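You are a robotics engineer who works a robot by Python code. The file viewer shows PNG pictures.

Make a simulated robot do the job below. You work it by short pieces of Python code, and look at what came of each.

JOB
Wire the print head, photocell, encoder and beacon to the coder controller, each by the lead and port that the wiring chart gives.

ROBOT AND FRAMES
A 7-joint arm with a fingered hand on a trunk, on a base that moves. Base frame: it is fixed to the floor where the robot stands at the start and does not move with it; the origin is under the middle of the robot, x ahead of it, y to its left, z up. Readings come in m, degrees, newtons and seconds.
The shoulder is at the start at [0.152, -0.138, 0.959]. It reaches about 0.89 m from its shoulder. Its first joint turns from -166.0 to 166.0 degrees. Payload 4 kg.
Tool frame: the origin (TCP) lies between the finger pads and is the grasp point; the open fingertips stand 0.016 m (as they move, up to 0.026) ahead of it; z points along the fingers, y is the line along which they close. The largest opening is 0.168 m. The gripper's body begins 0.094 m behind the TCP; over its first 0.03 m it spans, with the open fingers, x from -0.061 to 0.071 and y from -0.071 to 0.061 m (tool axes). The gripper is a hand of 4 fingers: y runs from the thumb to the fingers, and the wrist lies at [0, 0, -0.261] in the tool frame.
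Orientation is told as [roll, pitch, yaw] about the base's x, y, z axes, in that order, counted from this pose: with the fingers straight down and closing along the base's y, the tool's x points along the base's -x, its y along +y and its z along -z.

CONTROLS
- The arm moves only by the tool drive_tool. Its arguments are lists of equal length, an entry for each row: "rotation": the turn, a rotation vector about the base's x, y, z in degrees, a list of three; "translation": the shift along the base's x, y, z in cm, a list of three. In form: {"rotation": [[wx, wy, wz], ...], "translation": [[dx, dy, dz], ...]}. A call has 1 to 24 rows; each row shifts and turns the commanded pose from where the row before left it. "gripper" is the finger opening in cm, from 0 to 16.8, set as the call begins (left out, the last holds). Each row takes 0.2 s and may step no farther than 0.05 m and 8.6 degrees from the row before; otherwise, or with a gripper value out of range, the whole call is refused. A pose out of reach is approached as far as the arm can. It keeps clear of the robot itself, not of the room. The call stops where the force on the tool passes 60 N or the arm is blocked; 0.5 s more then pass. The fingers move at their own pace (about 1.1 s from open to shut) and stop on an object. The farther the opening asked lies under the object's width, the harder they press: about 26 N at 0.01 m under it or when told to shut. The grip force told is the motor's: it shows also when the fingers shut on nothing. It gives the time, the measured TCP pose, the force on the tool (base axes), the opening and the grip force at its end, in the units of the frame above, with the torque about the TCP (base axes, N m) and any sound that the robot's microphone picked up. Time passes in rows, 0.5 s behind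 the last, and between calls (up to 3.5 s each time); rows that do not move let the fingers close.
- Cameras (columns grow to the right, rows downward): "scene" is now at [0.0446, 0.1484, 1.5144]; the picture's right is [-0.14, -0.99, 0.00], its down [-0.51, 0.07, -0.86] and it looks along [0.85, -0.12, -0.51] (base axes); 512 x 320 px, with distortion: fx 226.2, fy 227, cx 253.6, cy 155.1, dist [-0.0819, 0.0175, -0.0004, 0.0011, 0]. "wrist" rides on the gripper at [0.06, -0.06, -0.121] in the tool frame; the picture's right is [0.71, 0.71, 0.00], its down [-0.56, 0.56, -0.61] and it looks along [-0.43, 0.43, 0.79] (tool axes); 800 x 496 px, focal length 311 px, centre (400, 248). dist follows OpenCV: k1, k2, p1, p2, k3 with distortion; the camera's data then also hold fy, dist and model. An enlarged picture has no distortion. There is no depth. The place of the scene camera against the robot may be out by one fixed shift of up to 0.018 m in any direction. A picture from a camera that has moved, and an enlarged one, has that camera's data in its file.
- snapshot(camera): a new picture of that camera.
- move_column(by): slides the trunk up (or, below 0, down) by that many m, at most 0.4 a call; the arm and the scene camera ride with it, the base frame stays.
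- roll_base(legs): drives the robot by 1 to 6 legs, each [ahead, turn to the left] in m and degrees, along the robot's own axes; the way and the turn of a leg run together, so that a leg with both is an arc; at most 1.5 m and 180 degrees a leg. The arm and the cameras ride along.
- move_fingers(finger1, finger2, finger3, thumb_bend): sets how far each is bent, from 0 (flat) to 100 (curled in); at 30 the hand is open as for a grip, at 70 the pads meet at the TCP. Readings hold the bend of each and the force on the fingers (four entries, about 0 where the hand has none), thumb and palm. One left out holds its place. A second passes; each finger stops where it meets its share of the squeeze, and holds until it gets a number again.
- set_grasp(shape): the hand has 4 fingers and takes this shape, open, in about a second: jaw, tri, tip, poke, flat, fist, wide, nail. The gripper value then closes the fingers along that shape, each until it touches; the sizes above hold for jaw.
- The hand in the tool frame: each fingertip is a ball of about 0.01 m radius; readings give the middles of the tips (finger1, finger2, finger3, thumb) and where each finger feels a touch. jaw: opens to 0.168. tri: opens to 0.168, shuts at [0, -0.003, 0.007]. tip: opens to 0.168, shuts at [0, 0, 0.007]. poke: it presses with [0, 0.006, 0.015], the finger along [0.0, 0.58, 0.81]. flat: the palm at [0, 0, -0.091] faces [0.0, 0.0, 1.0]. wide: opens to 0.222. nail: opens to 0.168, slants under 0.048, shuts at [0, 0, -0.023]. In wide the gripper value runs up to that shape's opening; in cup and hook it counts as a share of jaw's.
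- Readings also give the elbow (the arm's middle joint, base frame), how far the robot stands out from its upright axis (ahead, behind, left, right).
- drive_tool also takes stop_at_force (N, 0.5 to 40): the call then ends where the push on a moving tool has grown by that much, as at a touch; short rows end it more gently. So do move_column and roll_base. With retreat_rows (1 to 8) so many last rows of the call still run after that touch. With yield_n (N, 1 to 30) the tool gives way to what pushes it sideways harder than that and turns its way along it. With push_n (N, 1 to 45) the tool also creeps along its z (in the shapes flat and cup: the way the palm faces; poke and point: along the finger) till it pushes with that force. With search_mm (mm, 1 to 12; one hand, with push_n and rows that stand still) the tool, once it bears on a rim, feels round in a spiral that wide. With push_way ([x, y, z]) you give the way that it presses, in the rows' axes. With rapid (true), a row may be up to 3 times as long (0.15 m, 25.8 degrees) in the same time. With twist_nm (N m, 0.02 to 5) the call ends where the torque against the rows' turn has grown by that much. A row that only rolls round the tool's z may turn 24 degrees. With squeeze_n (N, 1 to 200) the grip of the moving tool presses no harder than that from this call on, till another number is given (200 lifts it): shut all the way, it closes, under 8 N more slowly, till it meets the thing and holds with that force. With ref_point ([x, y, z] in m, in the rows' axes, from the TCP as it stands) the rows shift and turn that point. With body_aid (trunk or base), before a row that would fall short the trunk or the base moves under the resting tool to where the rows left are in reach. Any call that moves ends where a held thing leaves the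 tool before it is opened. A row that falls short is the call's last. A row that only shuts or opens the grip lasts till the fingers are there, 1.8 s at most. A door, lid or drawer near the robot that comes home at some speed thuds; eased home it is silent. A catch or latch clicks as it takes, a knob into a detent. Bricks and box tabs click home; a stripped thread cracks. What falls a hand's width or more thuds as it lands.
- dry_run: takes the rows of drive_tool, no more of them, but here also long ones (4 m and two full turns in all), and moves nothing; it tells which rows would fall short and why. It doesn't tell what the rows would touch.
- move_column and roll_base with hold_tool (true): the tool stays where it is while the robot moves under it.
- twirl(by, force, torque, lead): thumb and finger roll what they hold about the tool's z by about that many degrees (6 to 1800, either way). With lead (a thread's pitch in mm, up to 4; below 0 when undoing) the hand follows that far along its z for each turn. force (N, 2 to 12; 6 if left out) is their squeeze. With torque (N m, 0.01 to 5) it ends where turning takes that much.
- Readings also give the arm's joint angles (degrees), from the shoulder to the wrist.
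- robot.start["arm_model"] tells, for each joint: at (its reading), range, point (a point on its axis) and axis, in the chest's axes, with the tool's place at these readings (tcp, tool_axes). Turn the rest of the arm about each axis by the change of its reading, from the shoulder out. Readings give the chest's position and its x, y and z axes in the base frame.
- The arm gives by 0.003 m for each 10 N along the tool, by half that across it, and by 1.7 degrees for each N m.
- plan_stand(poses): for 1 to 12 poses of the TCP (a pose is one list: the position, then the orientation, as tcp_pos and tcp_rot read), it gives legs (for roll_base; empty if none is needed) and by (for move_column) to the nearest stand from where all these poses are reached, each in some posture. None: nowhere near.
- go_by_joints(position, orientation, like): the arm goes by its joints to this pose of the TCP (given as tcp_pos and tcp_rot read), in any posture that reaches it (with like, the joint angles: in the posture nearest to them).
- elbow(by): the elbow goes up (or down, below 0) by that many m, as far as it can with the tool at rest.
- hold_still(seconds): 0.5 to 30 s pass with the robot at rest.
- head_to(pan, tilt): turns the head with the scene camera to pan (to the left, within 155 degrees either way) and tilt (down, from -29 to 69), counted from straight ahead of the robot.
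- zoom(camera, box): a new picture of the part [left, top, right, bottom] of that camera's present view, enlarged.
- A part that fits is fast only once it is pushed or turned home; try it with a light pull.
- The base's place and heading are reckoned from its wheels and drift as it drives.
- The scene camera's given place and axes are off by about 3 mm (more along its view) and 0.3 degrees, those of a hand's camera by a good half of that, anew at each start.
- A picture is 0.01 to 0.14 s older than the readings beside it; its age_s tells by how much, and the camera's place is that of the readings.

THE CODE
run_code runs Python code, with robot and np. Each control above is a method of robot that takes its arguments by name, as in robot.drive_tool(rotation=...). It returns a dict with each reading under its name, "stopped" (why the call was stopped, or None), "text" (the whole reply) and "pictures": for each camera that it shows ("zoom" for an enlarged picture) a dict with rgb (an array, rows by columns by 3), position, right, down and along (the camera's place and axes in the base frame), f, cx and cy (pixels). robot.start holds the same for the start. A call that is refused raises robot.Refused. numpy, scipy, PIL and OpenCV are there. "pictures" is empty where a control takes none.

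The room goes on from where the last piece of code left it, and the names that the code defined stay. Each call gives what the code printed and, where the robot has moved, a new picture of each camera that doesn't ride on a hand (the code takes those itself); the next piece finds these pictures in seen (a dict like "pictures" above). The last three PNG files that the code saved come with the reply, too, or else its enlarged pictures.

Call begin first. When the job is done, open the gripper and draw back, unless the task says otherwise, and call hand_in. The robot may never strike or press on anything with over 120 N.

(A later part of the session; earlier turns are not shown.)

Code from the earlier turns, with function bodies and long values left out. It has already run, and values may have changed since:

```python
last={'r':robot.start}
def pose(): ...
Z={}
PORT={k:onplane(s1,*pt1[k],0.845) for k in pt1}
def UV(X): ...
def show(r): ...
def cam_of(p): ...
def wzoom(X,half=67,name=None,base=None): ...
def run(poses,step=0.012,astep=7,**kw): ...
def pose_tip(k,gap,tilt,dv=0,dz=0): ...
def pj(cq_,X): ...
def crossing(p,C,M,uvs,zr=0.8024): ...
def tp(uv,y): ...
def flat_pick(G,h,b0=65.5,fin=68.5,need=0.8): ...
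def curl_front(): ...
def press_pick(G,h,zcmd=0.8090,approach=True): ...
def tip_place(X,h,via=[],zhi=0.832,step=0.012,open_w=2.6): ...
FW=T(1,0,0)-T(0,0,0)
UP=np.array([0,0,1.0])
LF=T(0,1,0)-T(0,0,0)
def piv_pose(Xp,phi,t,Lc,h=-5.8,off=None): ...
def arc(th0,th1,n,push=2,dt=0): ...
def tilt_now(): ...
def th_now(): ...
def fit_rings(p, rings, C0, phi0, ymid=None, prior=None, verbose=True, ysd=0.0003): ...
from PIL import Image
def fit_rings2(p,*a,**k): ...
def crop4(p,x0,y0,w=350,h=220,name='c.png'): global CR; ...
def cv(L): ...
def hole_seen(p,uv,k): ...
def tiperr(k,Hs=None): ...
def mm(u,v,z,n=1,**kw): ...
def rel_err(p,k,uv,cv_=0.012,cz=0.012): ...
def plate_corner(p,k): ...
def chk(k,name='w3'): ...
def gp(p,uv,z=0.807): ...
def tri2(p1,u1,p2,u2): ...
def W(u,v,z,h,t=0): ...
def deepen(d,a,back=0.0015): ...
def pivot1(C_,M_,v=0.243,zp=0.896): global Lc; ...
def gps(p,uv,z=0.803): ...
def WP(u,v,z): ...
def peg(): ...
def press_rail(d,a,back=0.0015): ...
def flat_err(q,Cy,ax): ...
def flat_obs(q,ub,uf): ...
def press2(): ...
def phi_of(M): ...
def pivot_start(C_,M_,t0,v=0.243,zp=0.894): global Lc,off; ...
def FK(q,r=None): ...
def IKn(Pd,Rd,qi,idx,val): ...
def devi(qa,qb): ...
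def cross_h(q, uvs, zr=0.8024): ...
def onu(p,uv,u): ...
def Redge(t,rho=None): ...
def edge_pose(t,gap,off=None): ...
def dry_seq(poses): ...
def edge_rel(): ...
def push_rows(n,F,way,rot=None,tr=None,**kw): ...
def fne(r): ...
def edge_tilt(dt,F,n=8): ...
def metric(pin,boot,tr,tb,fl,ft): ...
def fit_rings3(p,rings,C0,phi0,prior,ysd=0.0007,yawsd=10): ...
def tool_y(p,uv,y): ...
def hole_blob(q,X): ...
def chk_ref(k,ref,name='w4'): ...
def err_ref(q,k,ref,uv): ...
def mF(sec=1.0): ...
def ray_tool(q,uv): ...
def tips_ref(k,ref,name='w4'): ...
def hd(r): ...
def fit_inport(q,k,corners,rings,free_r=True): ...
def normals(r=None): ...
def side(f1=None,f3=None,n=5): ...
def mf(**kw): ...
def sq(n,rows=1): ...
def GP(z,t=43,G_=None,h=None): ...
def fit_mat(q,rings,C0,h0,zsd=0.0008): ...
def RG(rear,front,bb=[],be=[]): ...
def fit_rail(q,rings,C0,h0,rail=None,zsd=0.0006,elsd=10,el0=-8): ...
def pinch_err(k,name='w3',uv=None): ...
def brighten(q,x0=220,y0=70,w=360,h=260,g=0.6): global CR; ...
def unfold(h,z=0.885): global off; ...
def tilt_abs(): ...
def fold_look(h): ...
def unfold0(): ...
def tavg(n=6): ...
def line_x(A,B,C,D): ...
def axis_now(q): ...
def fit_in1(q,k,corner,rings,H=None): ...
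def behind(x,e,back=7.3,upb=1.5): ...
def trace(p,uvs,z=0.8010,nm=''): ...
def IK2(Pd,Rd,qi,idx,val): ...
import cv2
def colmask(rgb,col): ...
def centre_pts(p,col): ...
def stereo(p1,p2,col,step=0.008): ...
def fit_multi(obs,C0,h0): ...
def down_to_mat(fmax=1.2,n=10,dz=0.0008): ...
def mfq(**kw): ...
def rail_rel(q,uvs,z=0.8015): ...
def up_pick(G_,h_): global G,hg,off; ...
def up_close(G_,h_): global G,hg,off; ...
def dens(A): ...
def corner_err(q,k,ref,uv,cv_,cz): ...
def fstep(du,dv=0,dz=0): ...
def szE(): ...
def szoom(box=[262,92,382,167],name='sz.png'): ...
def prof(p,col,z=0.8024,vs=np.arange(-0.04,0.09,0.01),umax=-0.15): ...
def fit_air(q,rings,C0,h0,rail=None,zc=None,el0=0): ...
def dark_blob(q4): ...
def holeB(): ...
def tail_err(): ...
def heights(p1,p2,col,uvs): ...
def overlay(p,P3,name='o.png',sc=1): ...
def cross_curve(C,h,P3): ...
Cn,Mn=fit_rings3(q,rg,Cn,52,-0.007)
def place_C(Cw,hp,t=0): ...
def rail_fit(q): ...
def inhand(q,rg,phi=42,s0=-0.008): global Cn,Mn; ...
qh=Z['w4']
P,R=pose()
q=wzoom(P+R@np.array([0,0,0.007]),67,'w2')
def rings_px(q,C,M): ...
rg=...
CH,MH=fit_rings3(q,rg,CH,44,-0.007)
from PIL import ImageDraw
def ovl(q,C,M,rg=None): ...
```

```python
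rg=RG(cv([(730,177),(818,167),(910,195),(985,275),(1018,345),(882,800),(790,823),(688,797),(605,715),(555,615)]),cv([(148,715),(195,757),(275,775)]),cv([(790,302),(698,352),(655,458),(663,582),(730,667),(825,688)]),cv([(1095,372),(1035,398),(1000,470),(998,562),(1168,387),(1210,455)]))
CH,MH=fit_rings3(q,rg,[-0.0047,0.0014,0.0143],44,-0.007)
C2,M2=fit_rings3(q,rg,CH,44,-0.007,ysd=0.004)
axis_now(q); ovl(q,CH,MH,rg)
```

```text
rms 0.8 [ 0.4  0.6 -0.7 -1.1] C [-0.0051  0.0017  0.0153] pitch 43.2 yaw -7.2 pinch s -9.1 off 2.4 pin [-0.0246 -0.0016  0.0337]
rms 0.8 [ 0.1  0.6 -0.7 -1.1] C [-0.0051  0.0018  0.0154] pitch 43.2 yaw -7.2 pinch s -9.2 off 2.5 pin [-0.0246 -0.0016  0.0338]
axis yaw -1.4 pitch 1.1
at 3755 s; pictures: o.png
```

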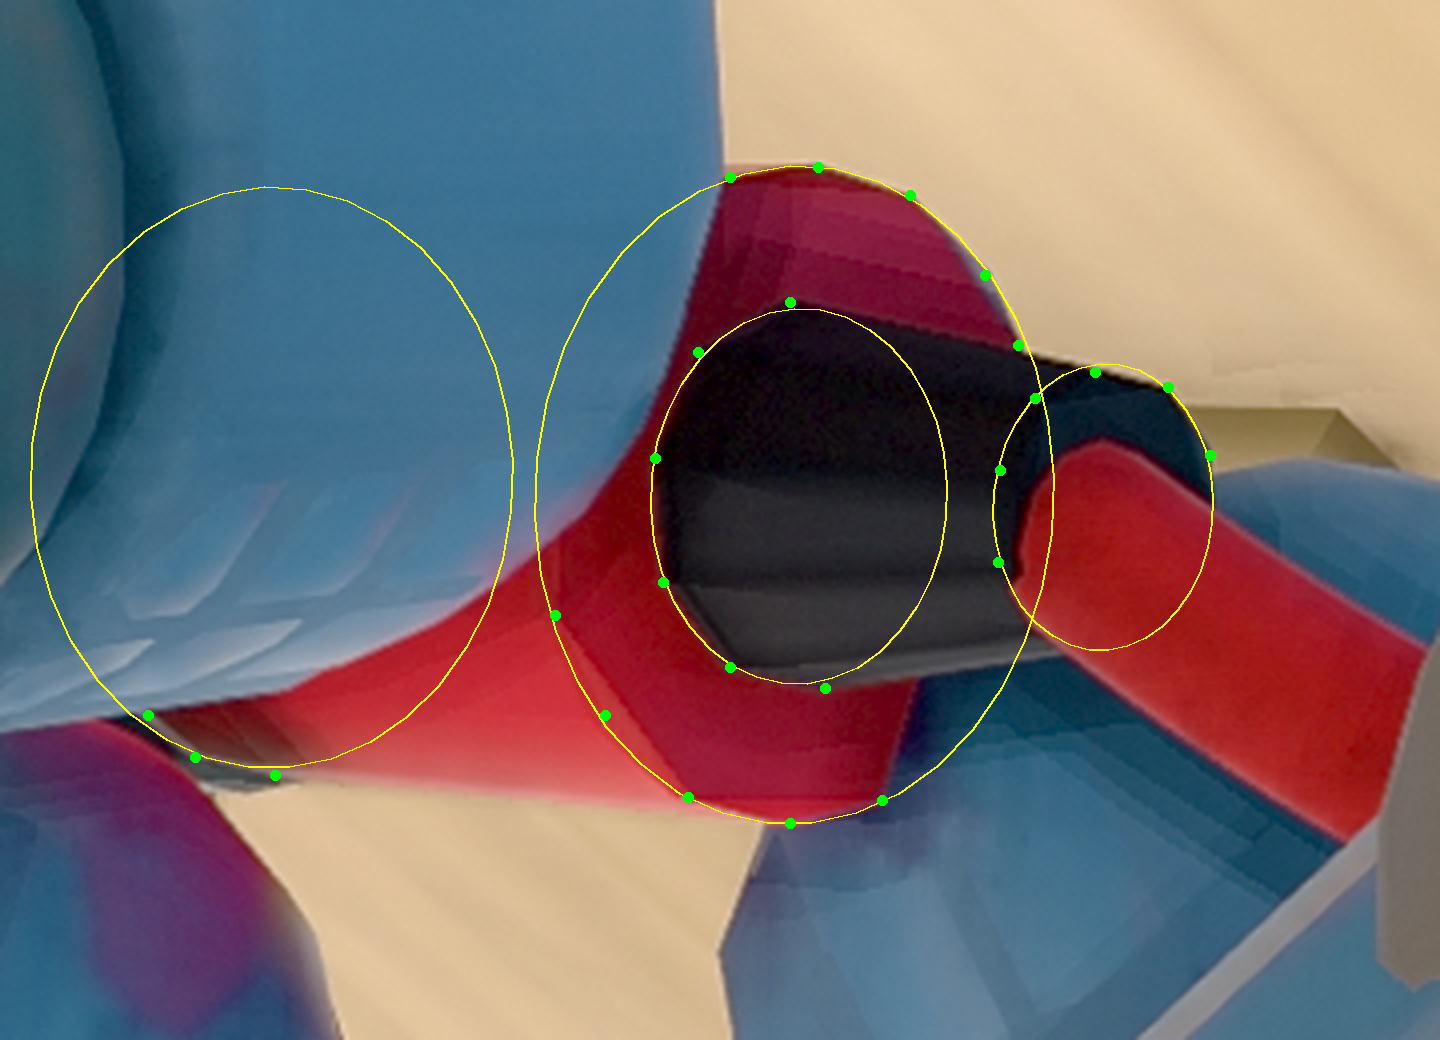

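```python
TILT=43.2
r=run([pose_tip('K',0.016,TILT,-0.0013,0.0007),pose_tip('K',0.005,TILT,-0.0013,0.0007)],step=0.004,astep=1.5); show(r)
qh=wzoom(PORT['K']+FW*-0.008,67,'w4'); axis_now(qh)
for cv_,cz in [(1,1),(1,-1),(-1,1),(-1,-1)]:
    print(cv_,cz,pj(cam_of(qh),PORT['K']+LF*(0.012*cv_-0.0013)+UP*(0.012*cz+0.0007)).round())
szoom([366,86,426,124])
```

```text
b 66.0 68.0 tips [0.017, 0.009] [-0.0123, 0.0052] ff 3.6 3.5 touch [[0.001, 0.0095, 0.0078], [0.0013, -0.0039, 0.0081]] F [0.0, 0.4, -0.8] z 0.8578
axis yaw -0.1 pitch -0.1
1 1 [[365. 374.]]
1 -1 [[480. 193.]]
-1 1 [[196. 236.]]
-1 -1 [[324.  47.]]
at 3759 s; pictures: scene, w4.png, sz.png
```

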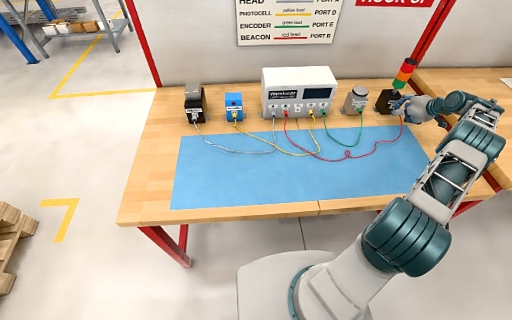

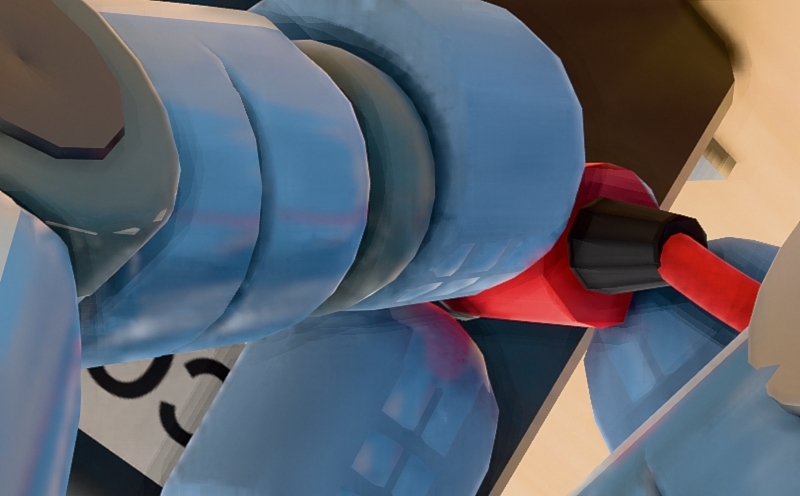

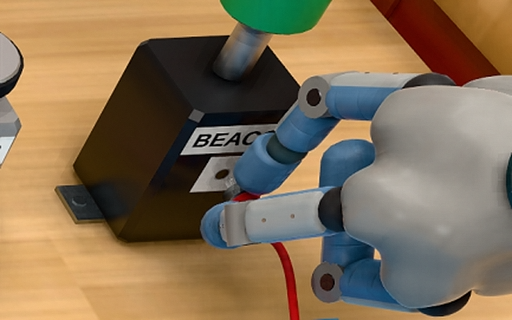

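```python
def face_view(q,name=None,v0=0.04,v1=-0.04,z0=0.045,z1=-0.025,s=12,k='K',grid=True):
    vs=np.arange(v0,v1,-1e-3/s); zs=np.arange(z0,z1,-1e-3/s)
    V,Zz=np.meshgrid(vs,zs); X=PORT[k]+V.reshape(-1,1)*LF+Zz.reshape(-1,1)*UP
    uv=pj(cam_of(q),X).astype(np.float32); im=cv2.remap(q['rgb'],uv[:,0].reshape(V.shape),uv[:,1].reshape(V.shape),cv2.INTER_CUBIC)
    if name:
        I=Image.fromarray(im); d=ImageDraw.Draw(I)
        if grid:
            for v in np.arange(-0.03,0.031,0.01):
                x=(v0-v)*1e3*s; d.line([(x,0),(x,I.size[1])],fill=(0,255,0),width=1); d.text((x+2,2),'%d'%round(v*1e3),fill=(255,255,0))
            for z in np.arange(-0.02,0.041,0.01):
                y=(z0-z)*1e3*s; d.line([(0,y),(I.size[0],y)],fill=(0,255,0),width=1); d.text((2,y+2),'%d'%round(z*1e3),fill=(255,255,0))
        I.save(name)
    return im
qa=qh; face_view(qa,'fa.png')
r=run([pose_tip('K',0.012,TILT,-0.0013,0.0007),pose_tip('K',0.014,TILT,0.06,0.0007)],step=0.005,astep=1.5); show(r)
qb=wzoom(PORT['K']+UP*0.012,100,'w4'); face_view(qb,'fb.png');
```

```text
b 66.0 68.0 tips [0.017, 0.009] [-0.0123, 0.0052] ff 3.5 3.4 touch [[0.0012, 0.0086, 0.0082], [0.0009, -0.0053, 0.0081]] F [-0.9, 0.4, 0.1] z 0.8589
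at 3762 s; pictures: scene, fa.png, w4.png, fb.png
```

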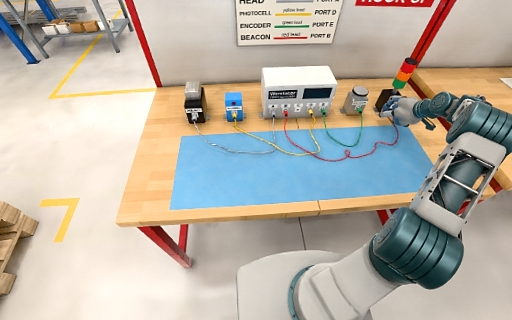

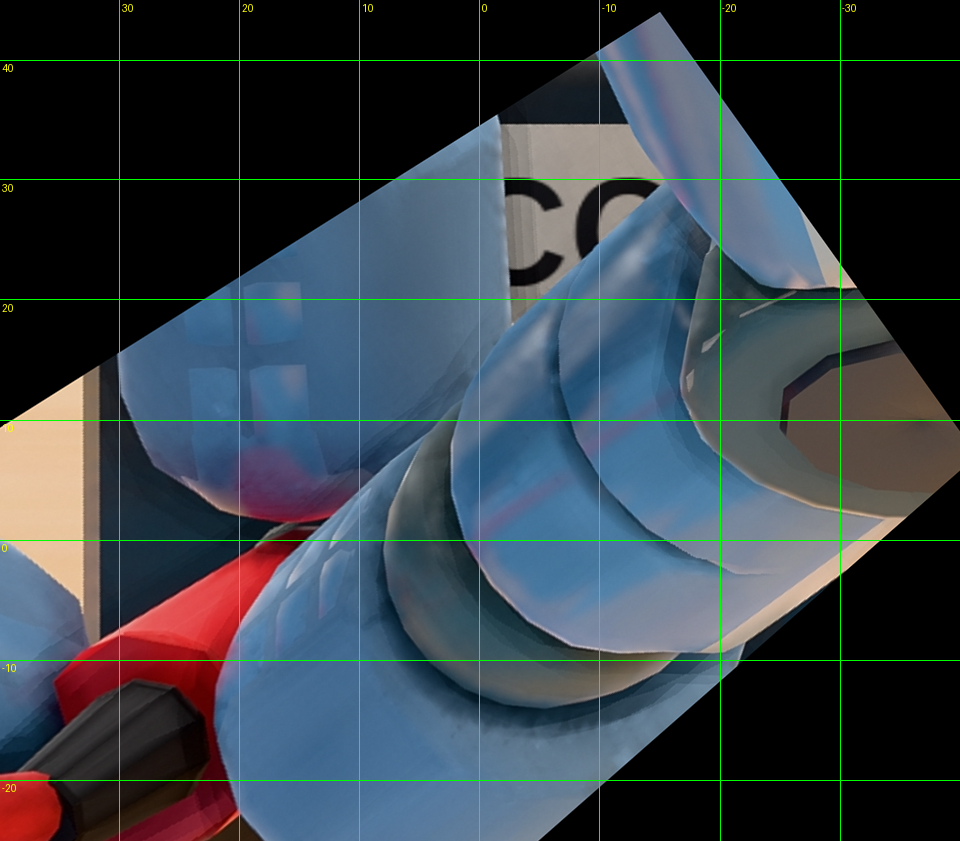

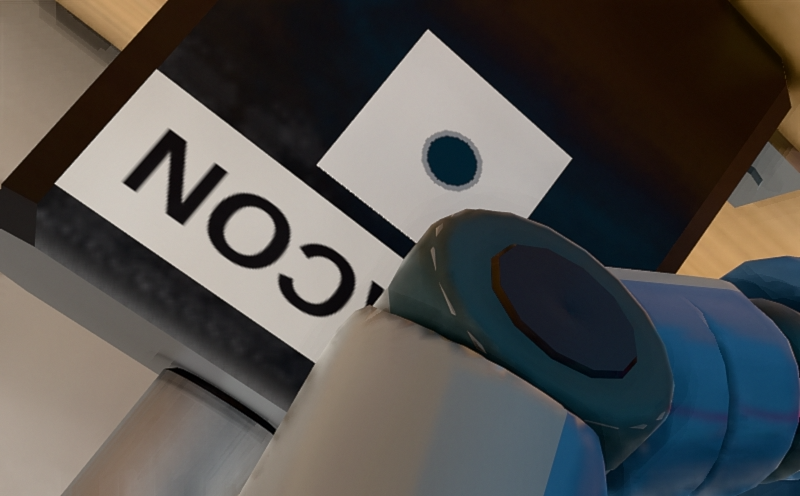

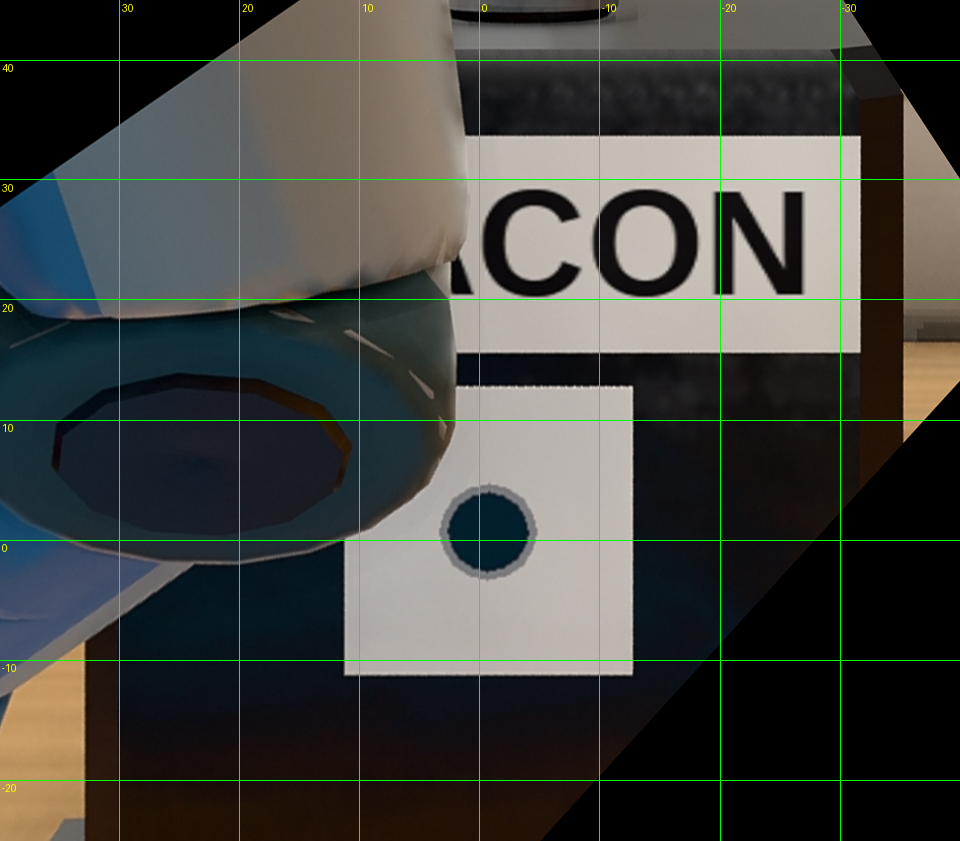

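```python
FB=face_view(qb).astype(np.float32).mean(2)
TPL=FB[115:235,535:615]
def lab_err(q,verbose=True):
    A=face_view(q,'fa.png').astype(np.float32).mean(2)
    m=cv2.matchTemplate(A[60:290,480:670],TPL,cv2.TM_CCOEFF_NORMED); _,mx,_,loc=cv2.minMaxLoc(m)
    dx=loc[0]+480-535; dy=loc[1]+60-115
    hv=(480-(488.5+dx))/12*1e-3; hz=(540-(532+dy))/12*1e-3
    H=PORT['K']+LF*hv+UP*hz; P,R=q['tcp']
    e=(UV(P+R@(CH+MH[:,0]*0.027))-UV(H))*1e3
    print('match %.2f hole shift %.1f %.1f'%(mx,hv*1e3,hz*1e3),'pin err',e.round(1)); return e,H
lab_err(qa)
r=run([pose_tip('K',0.012,TILT,-0.0003,0.0007),pose_tip('K',0.005,TILT,-0.0003,0.0007)],step=0.005,astep=1.5); show(r)
qh=wzoom(PORT['K']+FW*-0.003+UP*0.005,80,'w4'); e,H=lab_err(qh); axis_now(qh)
P,R=pose(); q=wzoom(P+R@np.array([0,0,0.007]),67,'w2'); brighten(q,220,80,360,260); ovl(q,CH,MH)
```

```text
match 0.99 hole shift 0.7 1.7 pin err [-6.  -0.1  0.7]
 b 66.0 68.0 tips [0.017, 0.009] [-0.0123, 0.0052] ff 3.6 3.4 touch [[0.0008, 0.0095, 0.0086], [0.0011, -0.0047, 0.008]] F [-1.1, 0.0, 0.3] z 0.8566
match 1.00 hole shift -0.5 0.5 pin err [-4.9  2.2  0.1]
axis yaw 0.3 pitch -0.1
at 3765 s; pictures: scene, w2.png, c.png, o.png
```

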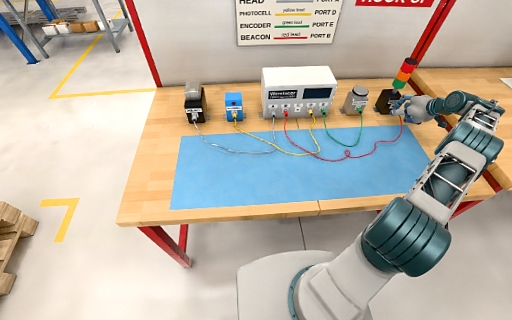

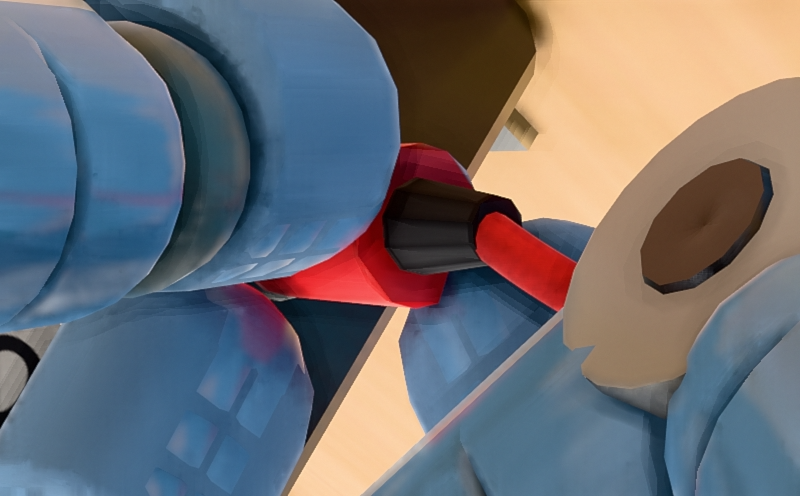

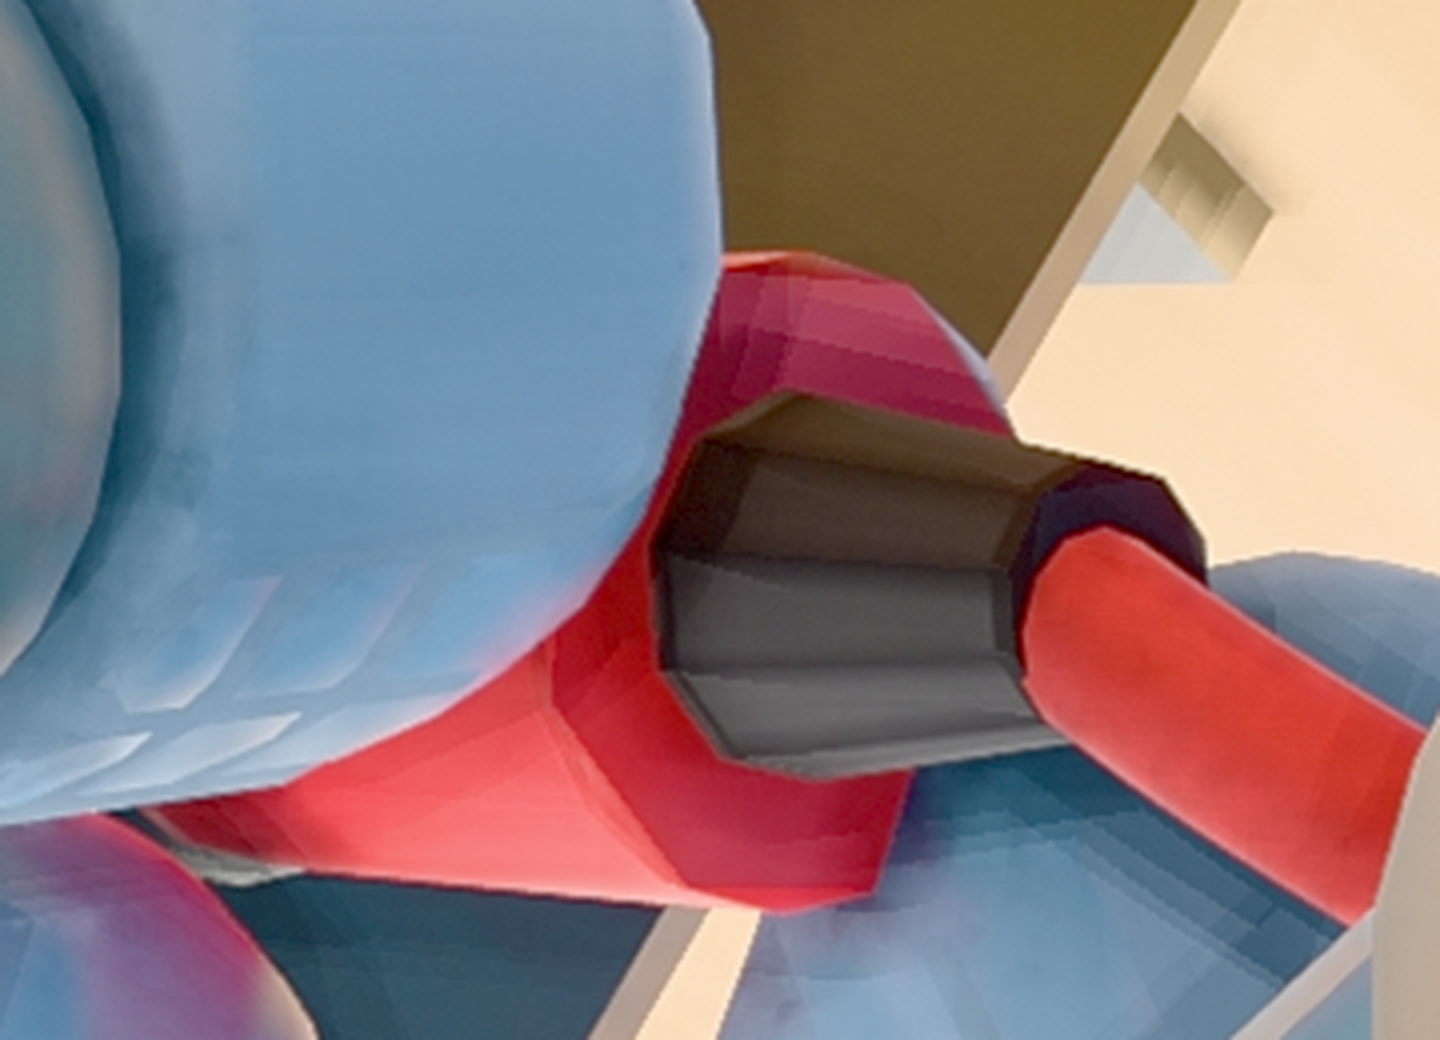

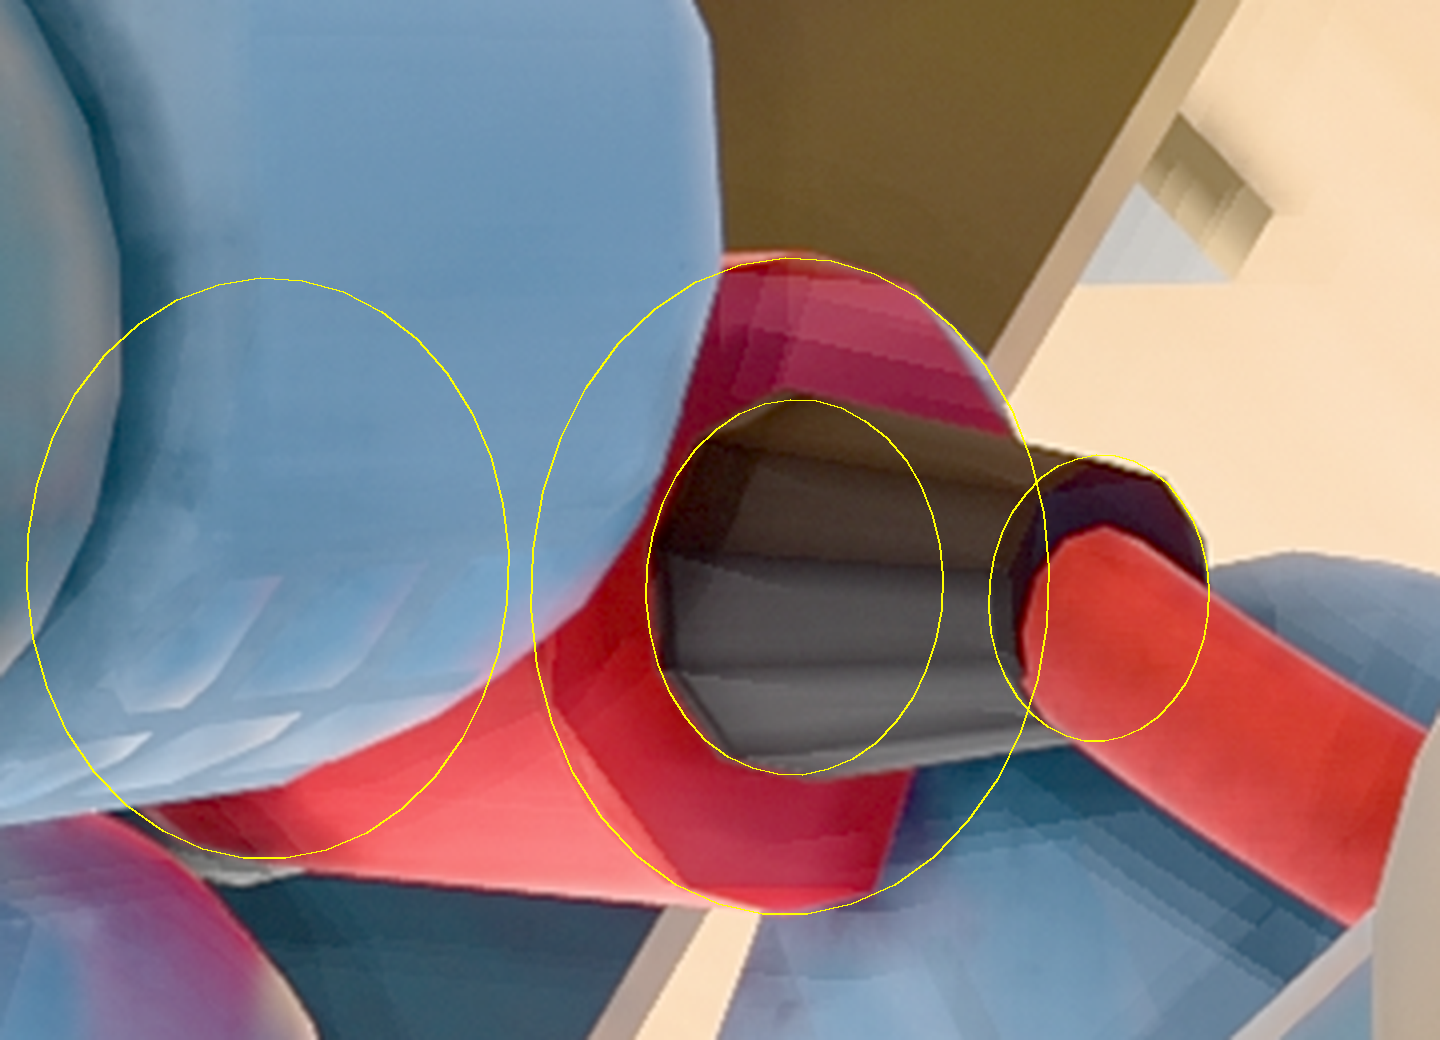

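```python
def le():
    global qh,e,H
    qh=wzoom(PORT['K']+FW*-0.003+UP*0.005,80,None); e,H=lab_err(qh); return e
fstep(1.0,-1.8,0); le()
fstep(1.0,-np.clip(e[1],-1,1)*0.7,-np.clip(e[2],-1,1)*0.7); le()
fstep(0.7,-np.clip(e[1],-1,1)*0.5,-np.clip(e[2],-1,1)*0.5); le()
szoom([376,92,416,117]);
```

```text
u -39.2 F [-0.1  0.2  0. ] [0.0, 3.7, 0.0, 0.0, 3.3, 0.1] [0.017, -0.0123] None
match 0.98 hole shift -0.8 -0.7 pin err [-3.5  0.3  0.1]
u -37.8 F [-0.1  0.3 -0.3] [0.0, 3.6, 0.0, 0.0, 3.4, 0.0] [0.017, -0.0123] None
match 0.92 hole shift -0.1 -1.7 pin err [-3.  -0.1 -0. ]
u -37.2 F [-0.2  0.1 -0. ] [0.0, 3.6, 0.1, 0.0, 3.4, 0.0] [0.017, -0.0123] None
match 0.85 hole shift -0.5 0.2 pin err [-1.3  0.  -0. ]
at 3768 s; pictures: scene, fa.png, sz.png
```

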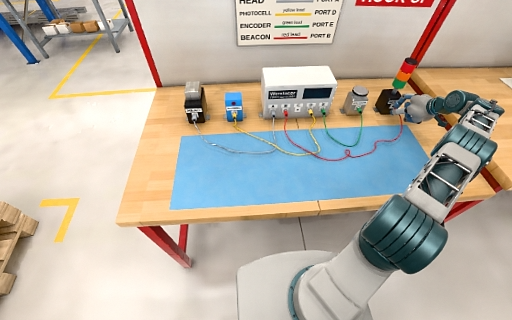

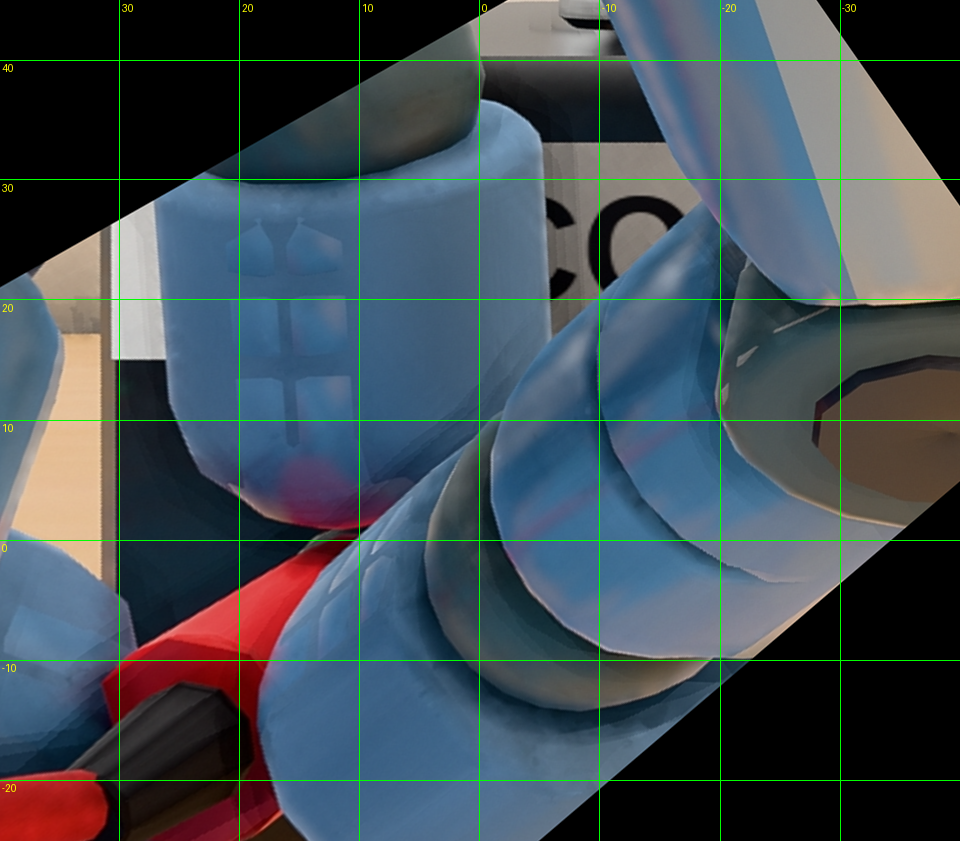

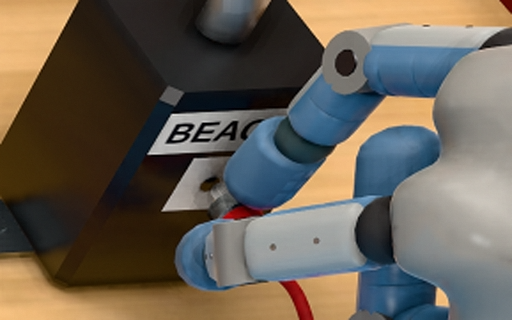

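```python
TPL=FB[115:235,575:625]
def lab_err(q,verbose=True):
    A=face_view(q,'fa.png').astype(np.float32).mean(2)
    m=cv2.matchTemplate(A[60:290,520:680],TPL,cv2.TM_CCOEFF_NORMED); _,mx,_,loc=cv2.minMaxLoc(m)
    dx=loc[0]+520-575; dy=loc[1]+60-115
    hv=(480-(488.5+dx))/12*1e-3; hz=(540-(532+dy))/12*1e-3
    H=PORT['K']+LF*hv+UP*hz; P,R=q['tcp']
    e=(UV(P+R@(CH+MH[:,0]*0.027))-UV(H))*1e3
    print('match %.2f hole shift %.1f %.1f'%(mx,hv*1e3,hz*1e3),'pin err',e.round(1)); return e,H
lab_err(qh)
for i in range(5):
    f=fstep(0.9); le()
    if f<-1.0: break
P,R=pose(); q=wzoom(P+R@np.array([0,0,0.007]),67,'w2'); brighten(q,220,80,360,260); ovl(q,CH,MH)
szoom([376,92,416,117]);
```

```text
match 0.99 hole shift -0.3 0.1 pin err [-1.3 -0.1  0. ]
u -35.4 F [ 0.1 -0.2 -0.2] [0.1, 3.6, 0.1, 0.1, 3.4, 0.0] [0.017, -0.0123] None
match 0.99 hole shift -0.1 0.3 pin err [-0.1  0.7  0.1]
u -35.3 F [-0.2 -0.1 -0.1] [0.0, 3.5, 0.0, 0.0, 3.4, 0.0] [0.017, -0.0123] None
match 0.98 hole shift 0.4 0.5 pin err [0.3 0.6 0.3]
u -35.2 F [-0.1  0.  -0.2] [0.0, 3.6, 0.1, 0.0, 3.5, 0.1] [0.017, -0.0123] None
match 0.97 hole shift 0.5 0.6 pin err [0.3 0.5 0.4]
u -33.7 F [-1.4  0.4 -0. ] [0.0, 3.6, 0.0, 0.0, 3.4, 0.1] [0.017, -0.0123] None
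match 0.98 hole shift 1.0 -0.9 pin err [1.4 0.5 1.3]
at 3772 s; pictures: scene, c.png, o.png, sz.png
```

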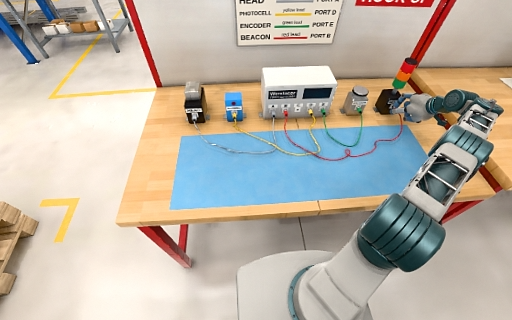

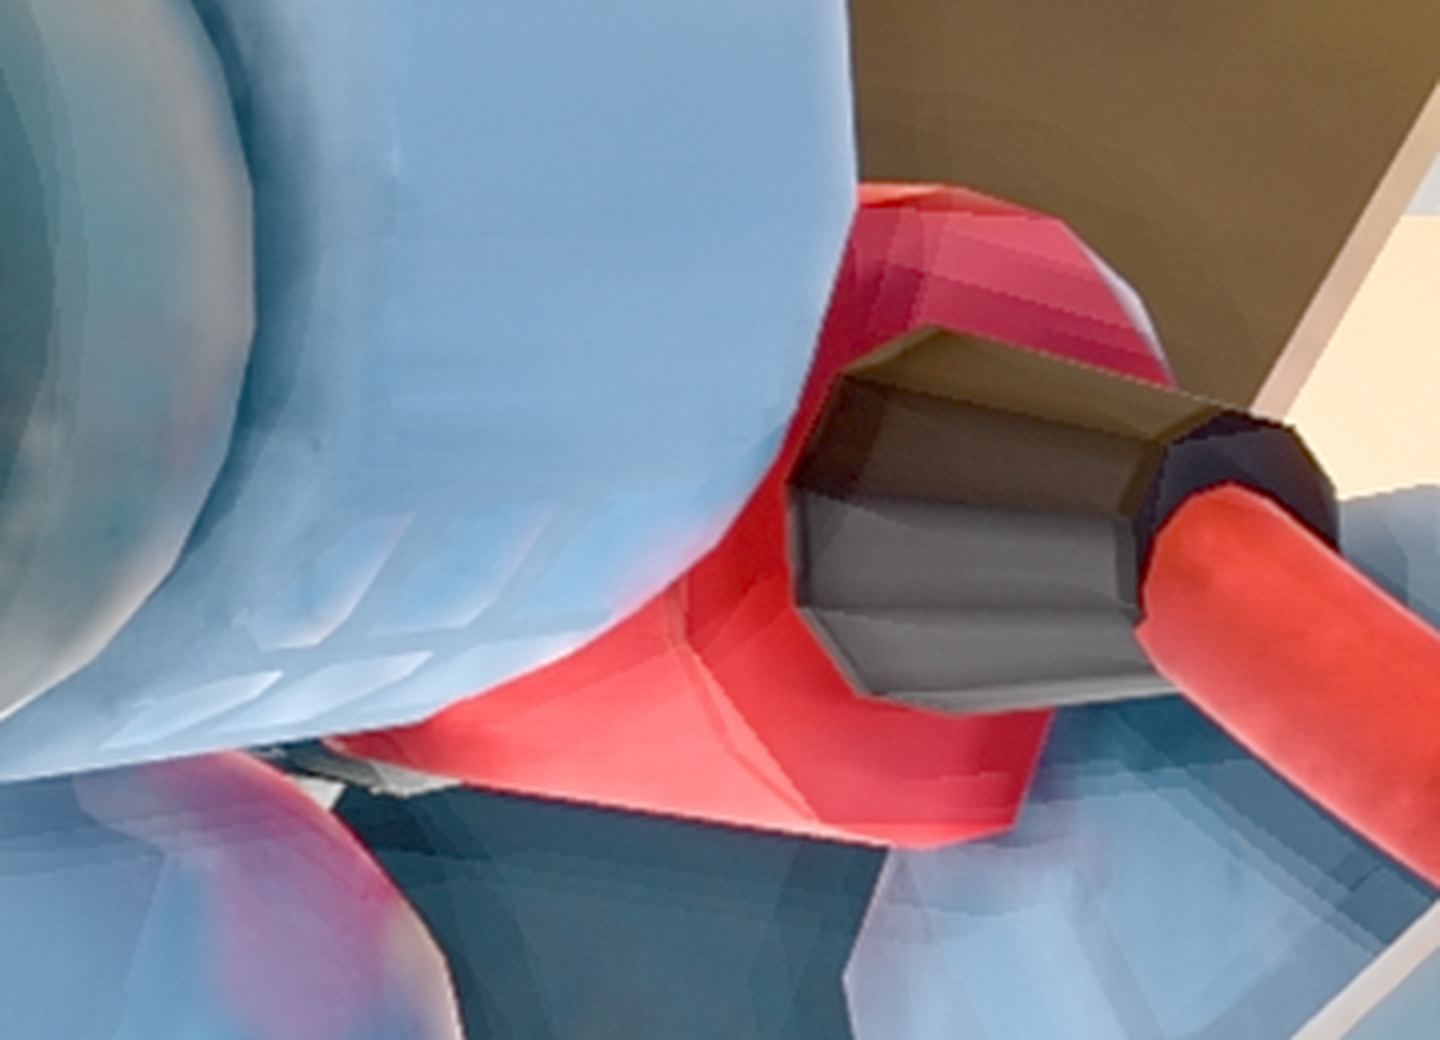

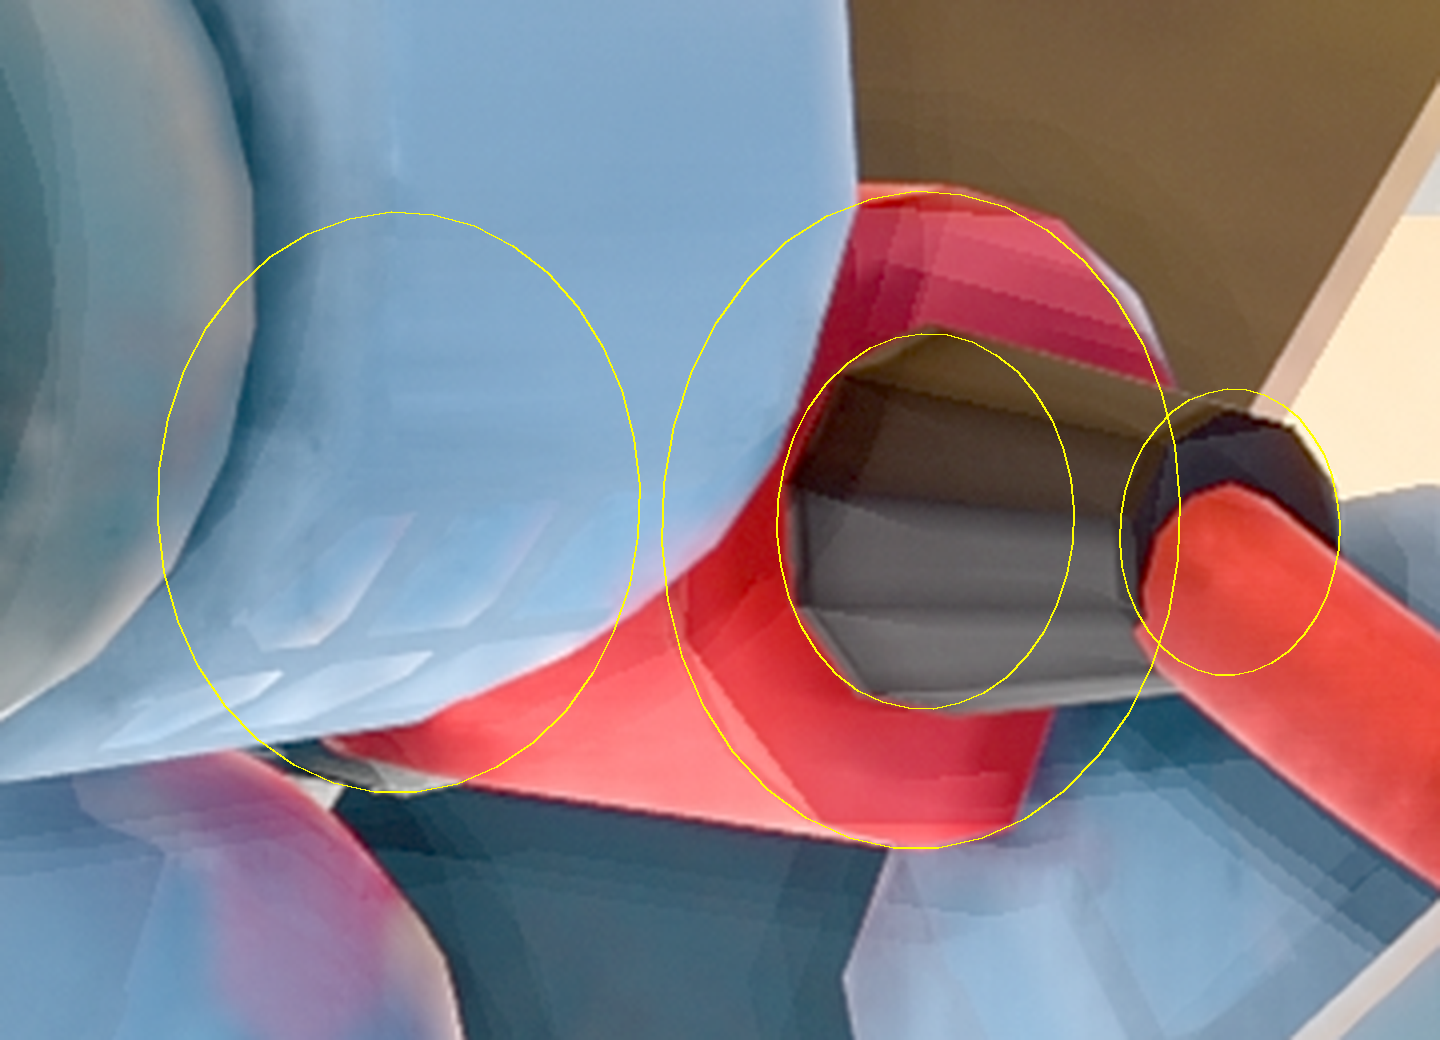

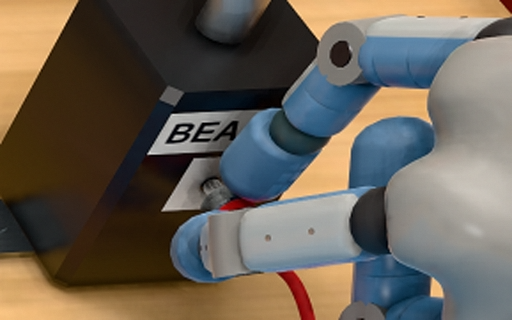

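```python
rg=RG(cv([(862,203),(945,192),(1060,218),(1135,292),(1170,380),(1012,825),(915,848),(820,820),(735,745),(680,650)]),cv([(325,742),(365,762),(450,778)]),cv([(935,325),(838,375),(786,485),(793,603),(860,692),(950,715)]),cv([(1225,410),(1160,442),(1122,515),(1120,608),(1295,425),(1337,500)]))
inhand(q,rg,43,-0.009)
x=fit_in1(q,'K',None,rg,H=H)
P,R=q['tcp']; print('pin rel hole',((UV(P+R@(Cn+Mn[:,0]*0.027))-UV(H))*1e3).round(1))
```

```text
rms 0.8 [ 0.1  0.6 -0.7  0.1] C [-0.0043  0.0017  0.015 ] pitch 45.7 yaw -6.6 pinch s -8.7 off 2.4 pin [-0.0231 -0.0014  0.0342]
pinch centre rel plug s,lat,up [-8.5 -2.7  2.5]
depth 0.0 yaw 0.5 pitch -2.7 rms 1.3 tips s -8.1 lat 0.1 up 2.1
pin rel hole [ 0.6  0.7 -0.1]
at 3772 s; pictures: none, as the robot has not moved
```

```python
fstep(0.2,0,-1.0); le()
sq(16,3); mfq(finger2=72); print(last['r']['finger forces'])
le()
def look():
    global q
    P,R=pose(); q=wzoom(P+R@np.array([0,0,0.007]),67,None); brighten(q,220,80,360,260,g=0.8)
look(); szoom([376,92,416,117]);
```

```text
u -34.5 F [-0.5 -0.1 -0.4] [0.0, 3.6, 0.0, 0.0, 3.6, 0.0] [0.017, -0.0123] None
match 0.97 hole shift -0.4 -0.6 pin err [ 1.8  1.1 -0.2]
 b 72.0 68.0 tips [0.0055, 0.0047] [-0.0141, 0.006] ff 0.0 0.0 touch [] F [-0.3, -0.2, 0.3] z 0.8593
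[0.1, 0.0, 0.0, 0.1, 0.0, 0.1]
match 0.98 hole shift -0.5 -0.5 pin err [ 2.   1.6 -0.2]
at 3779 s; pictures: scene, fa.png, c.png, sz.png
```

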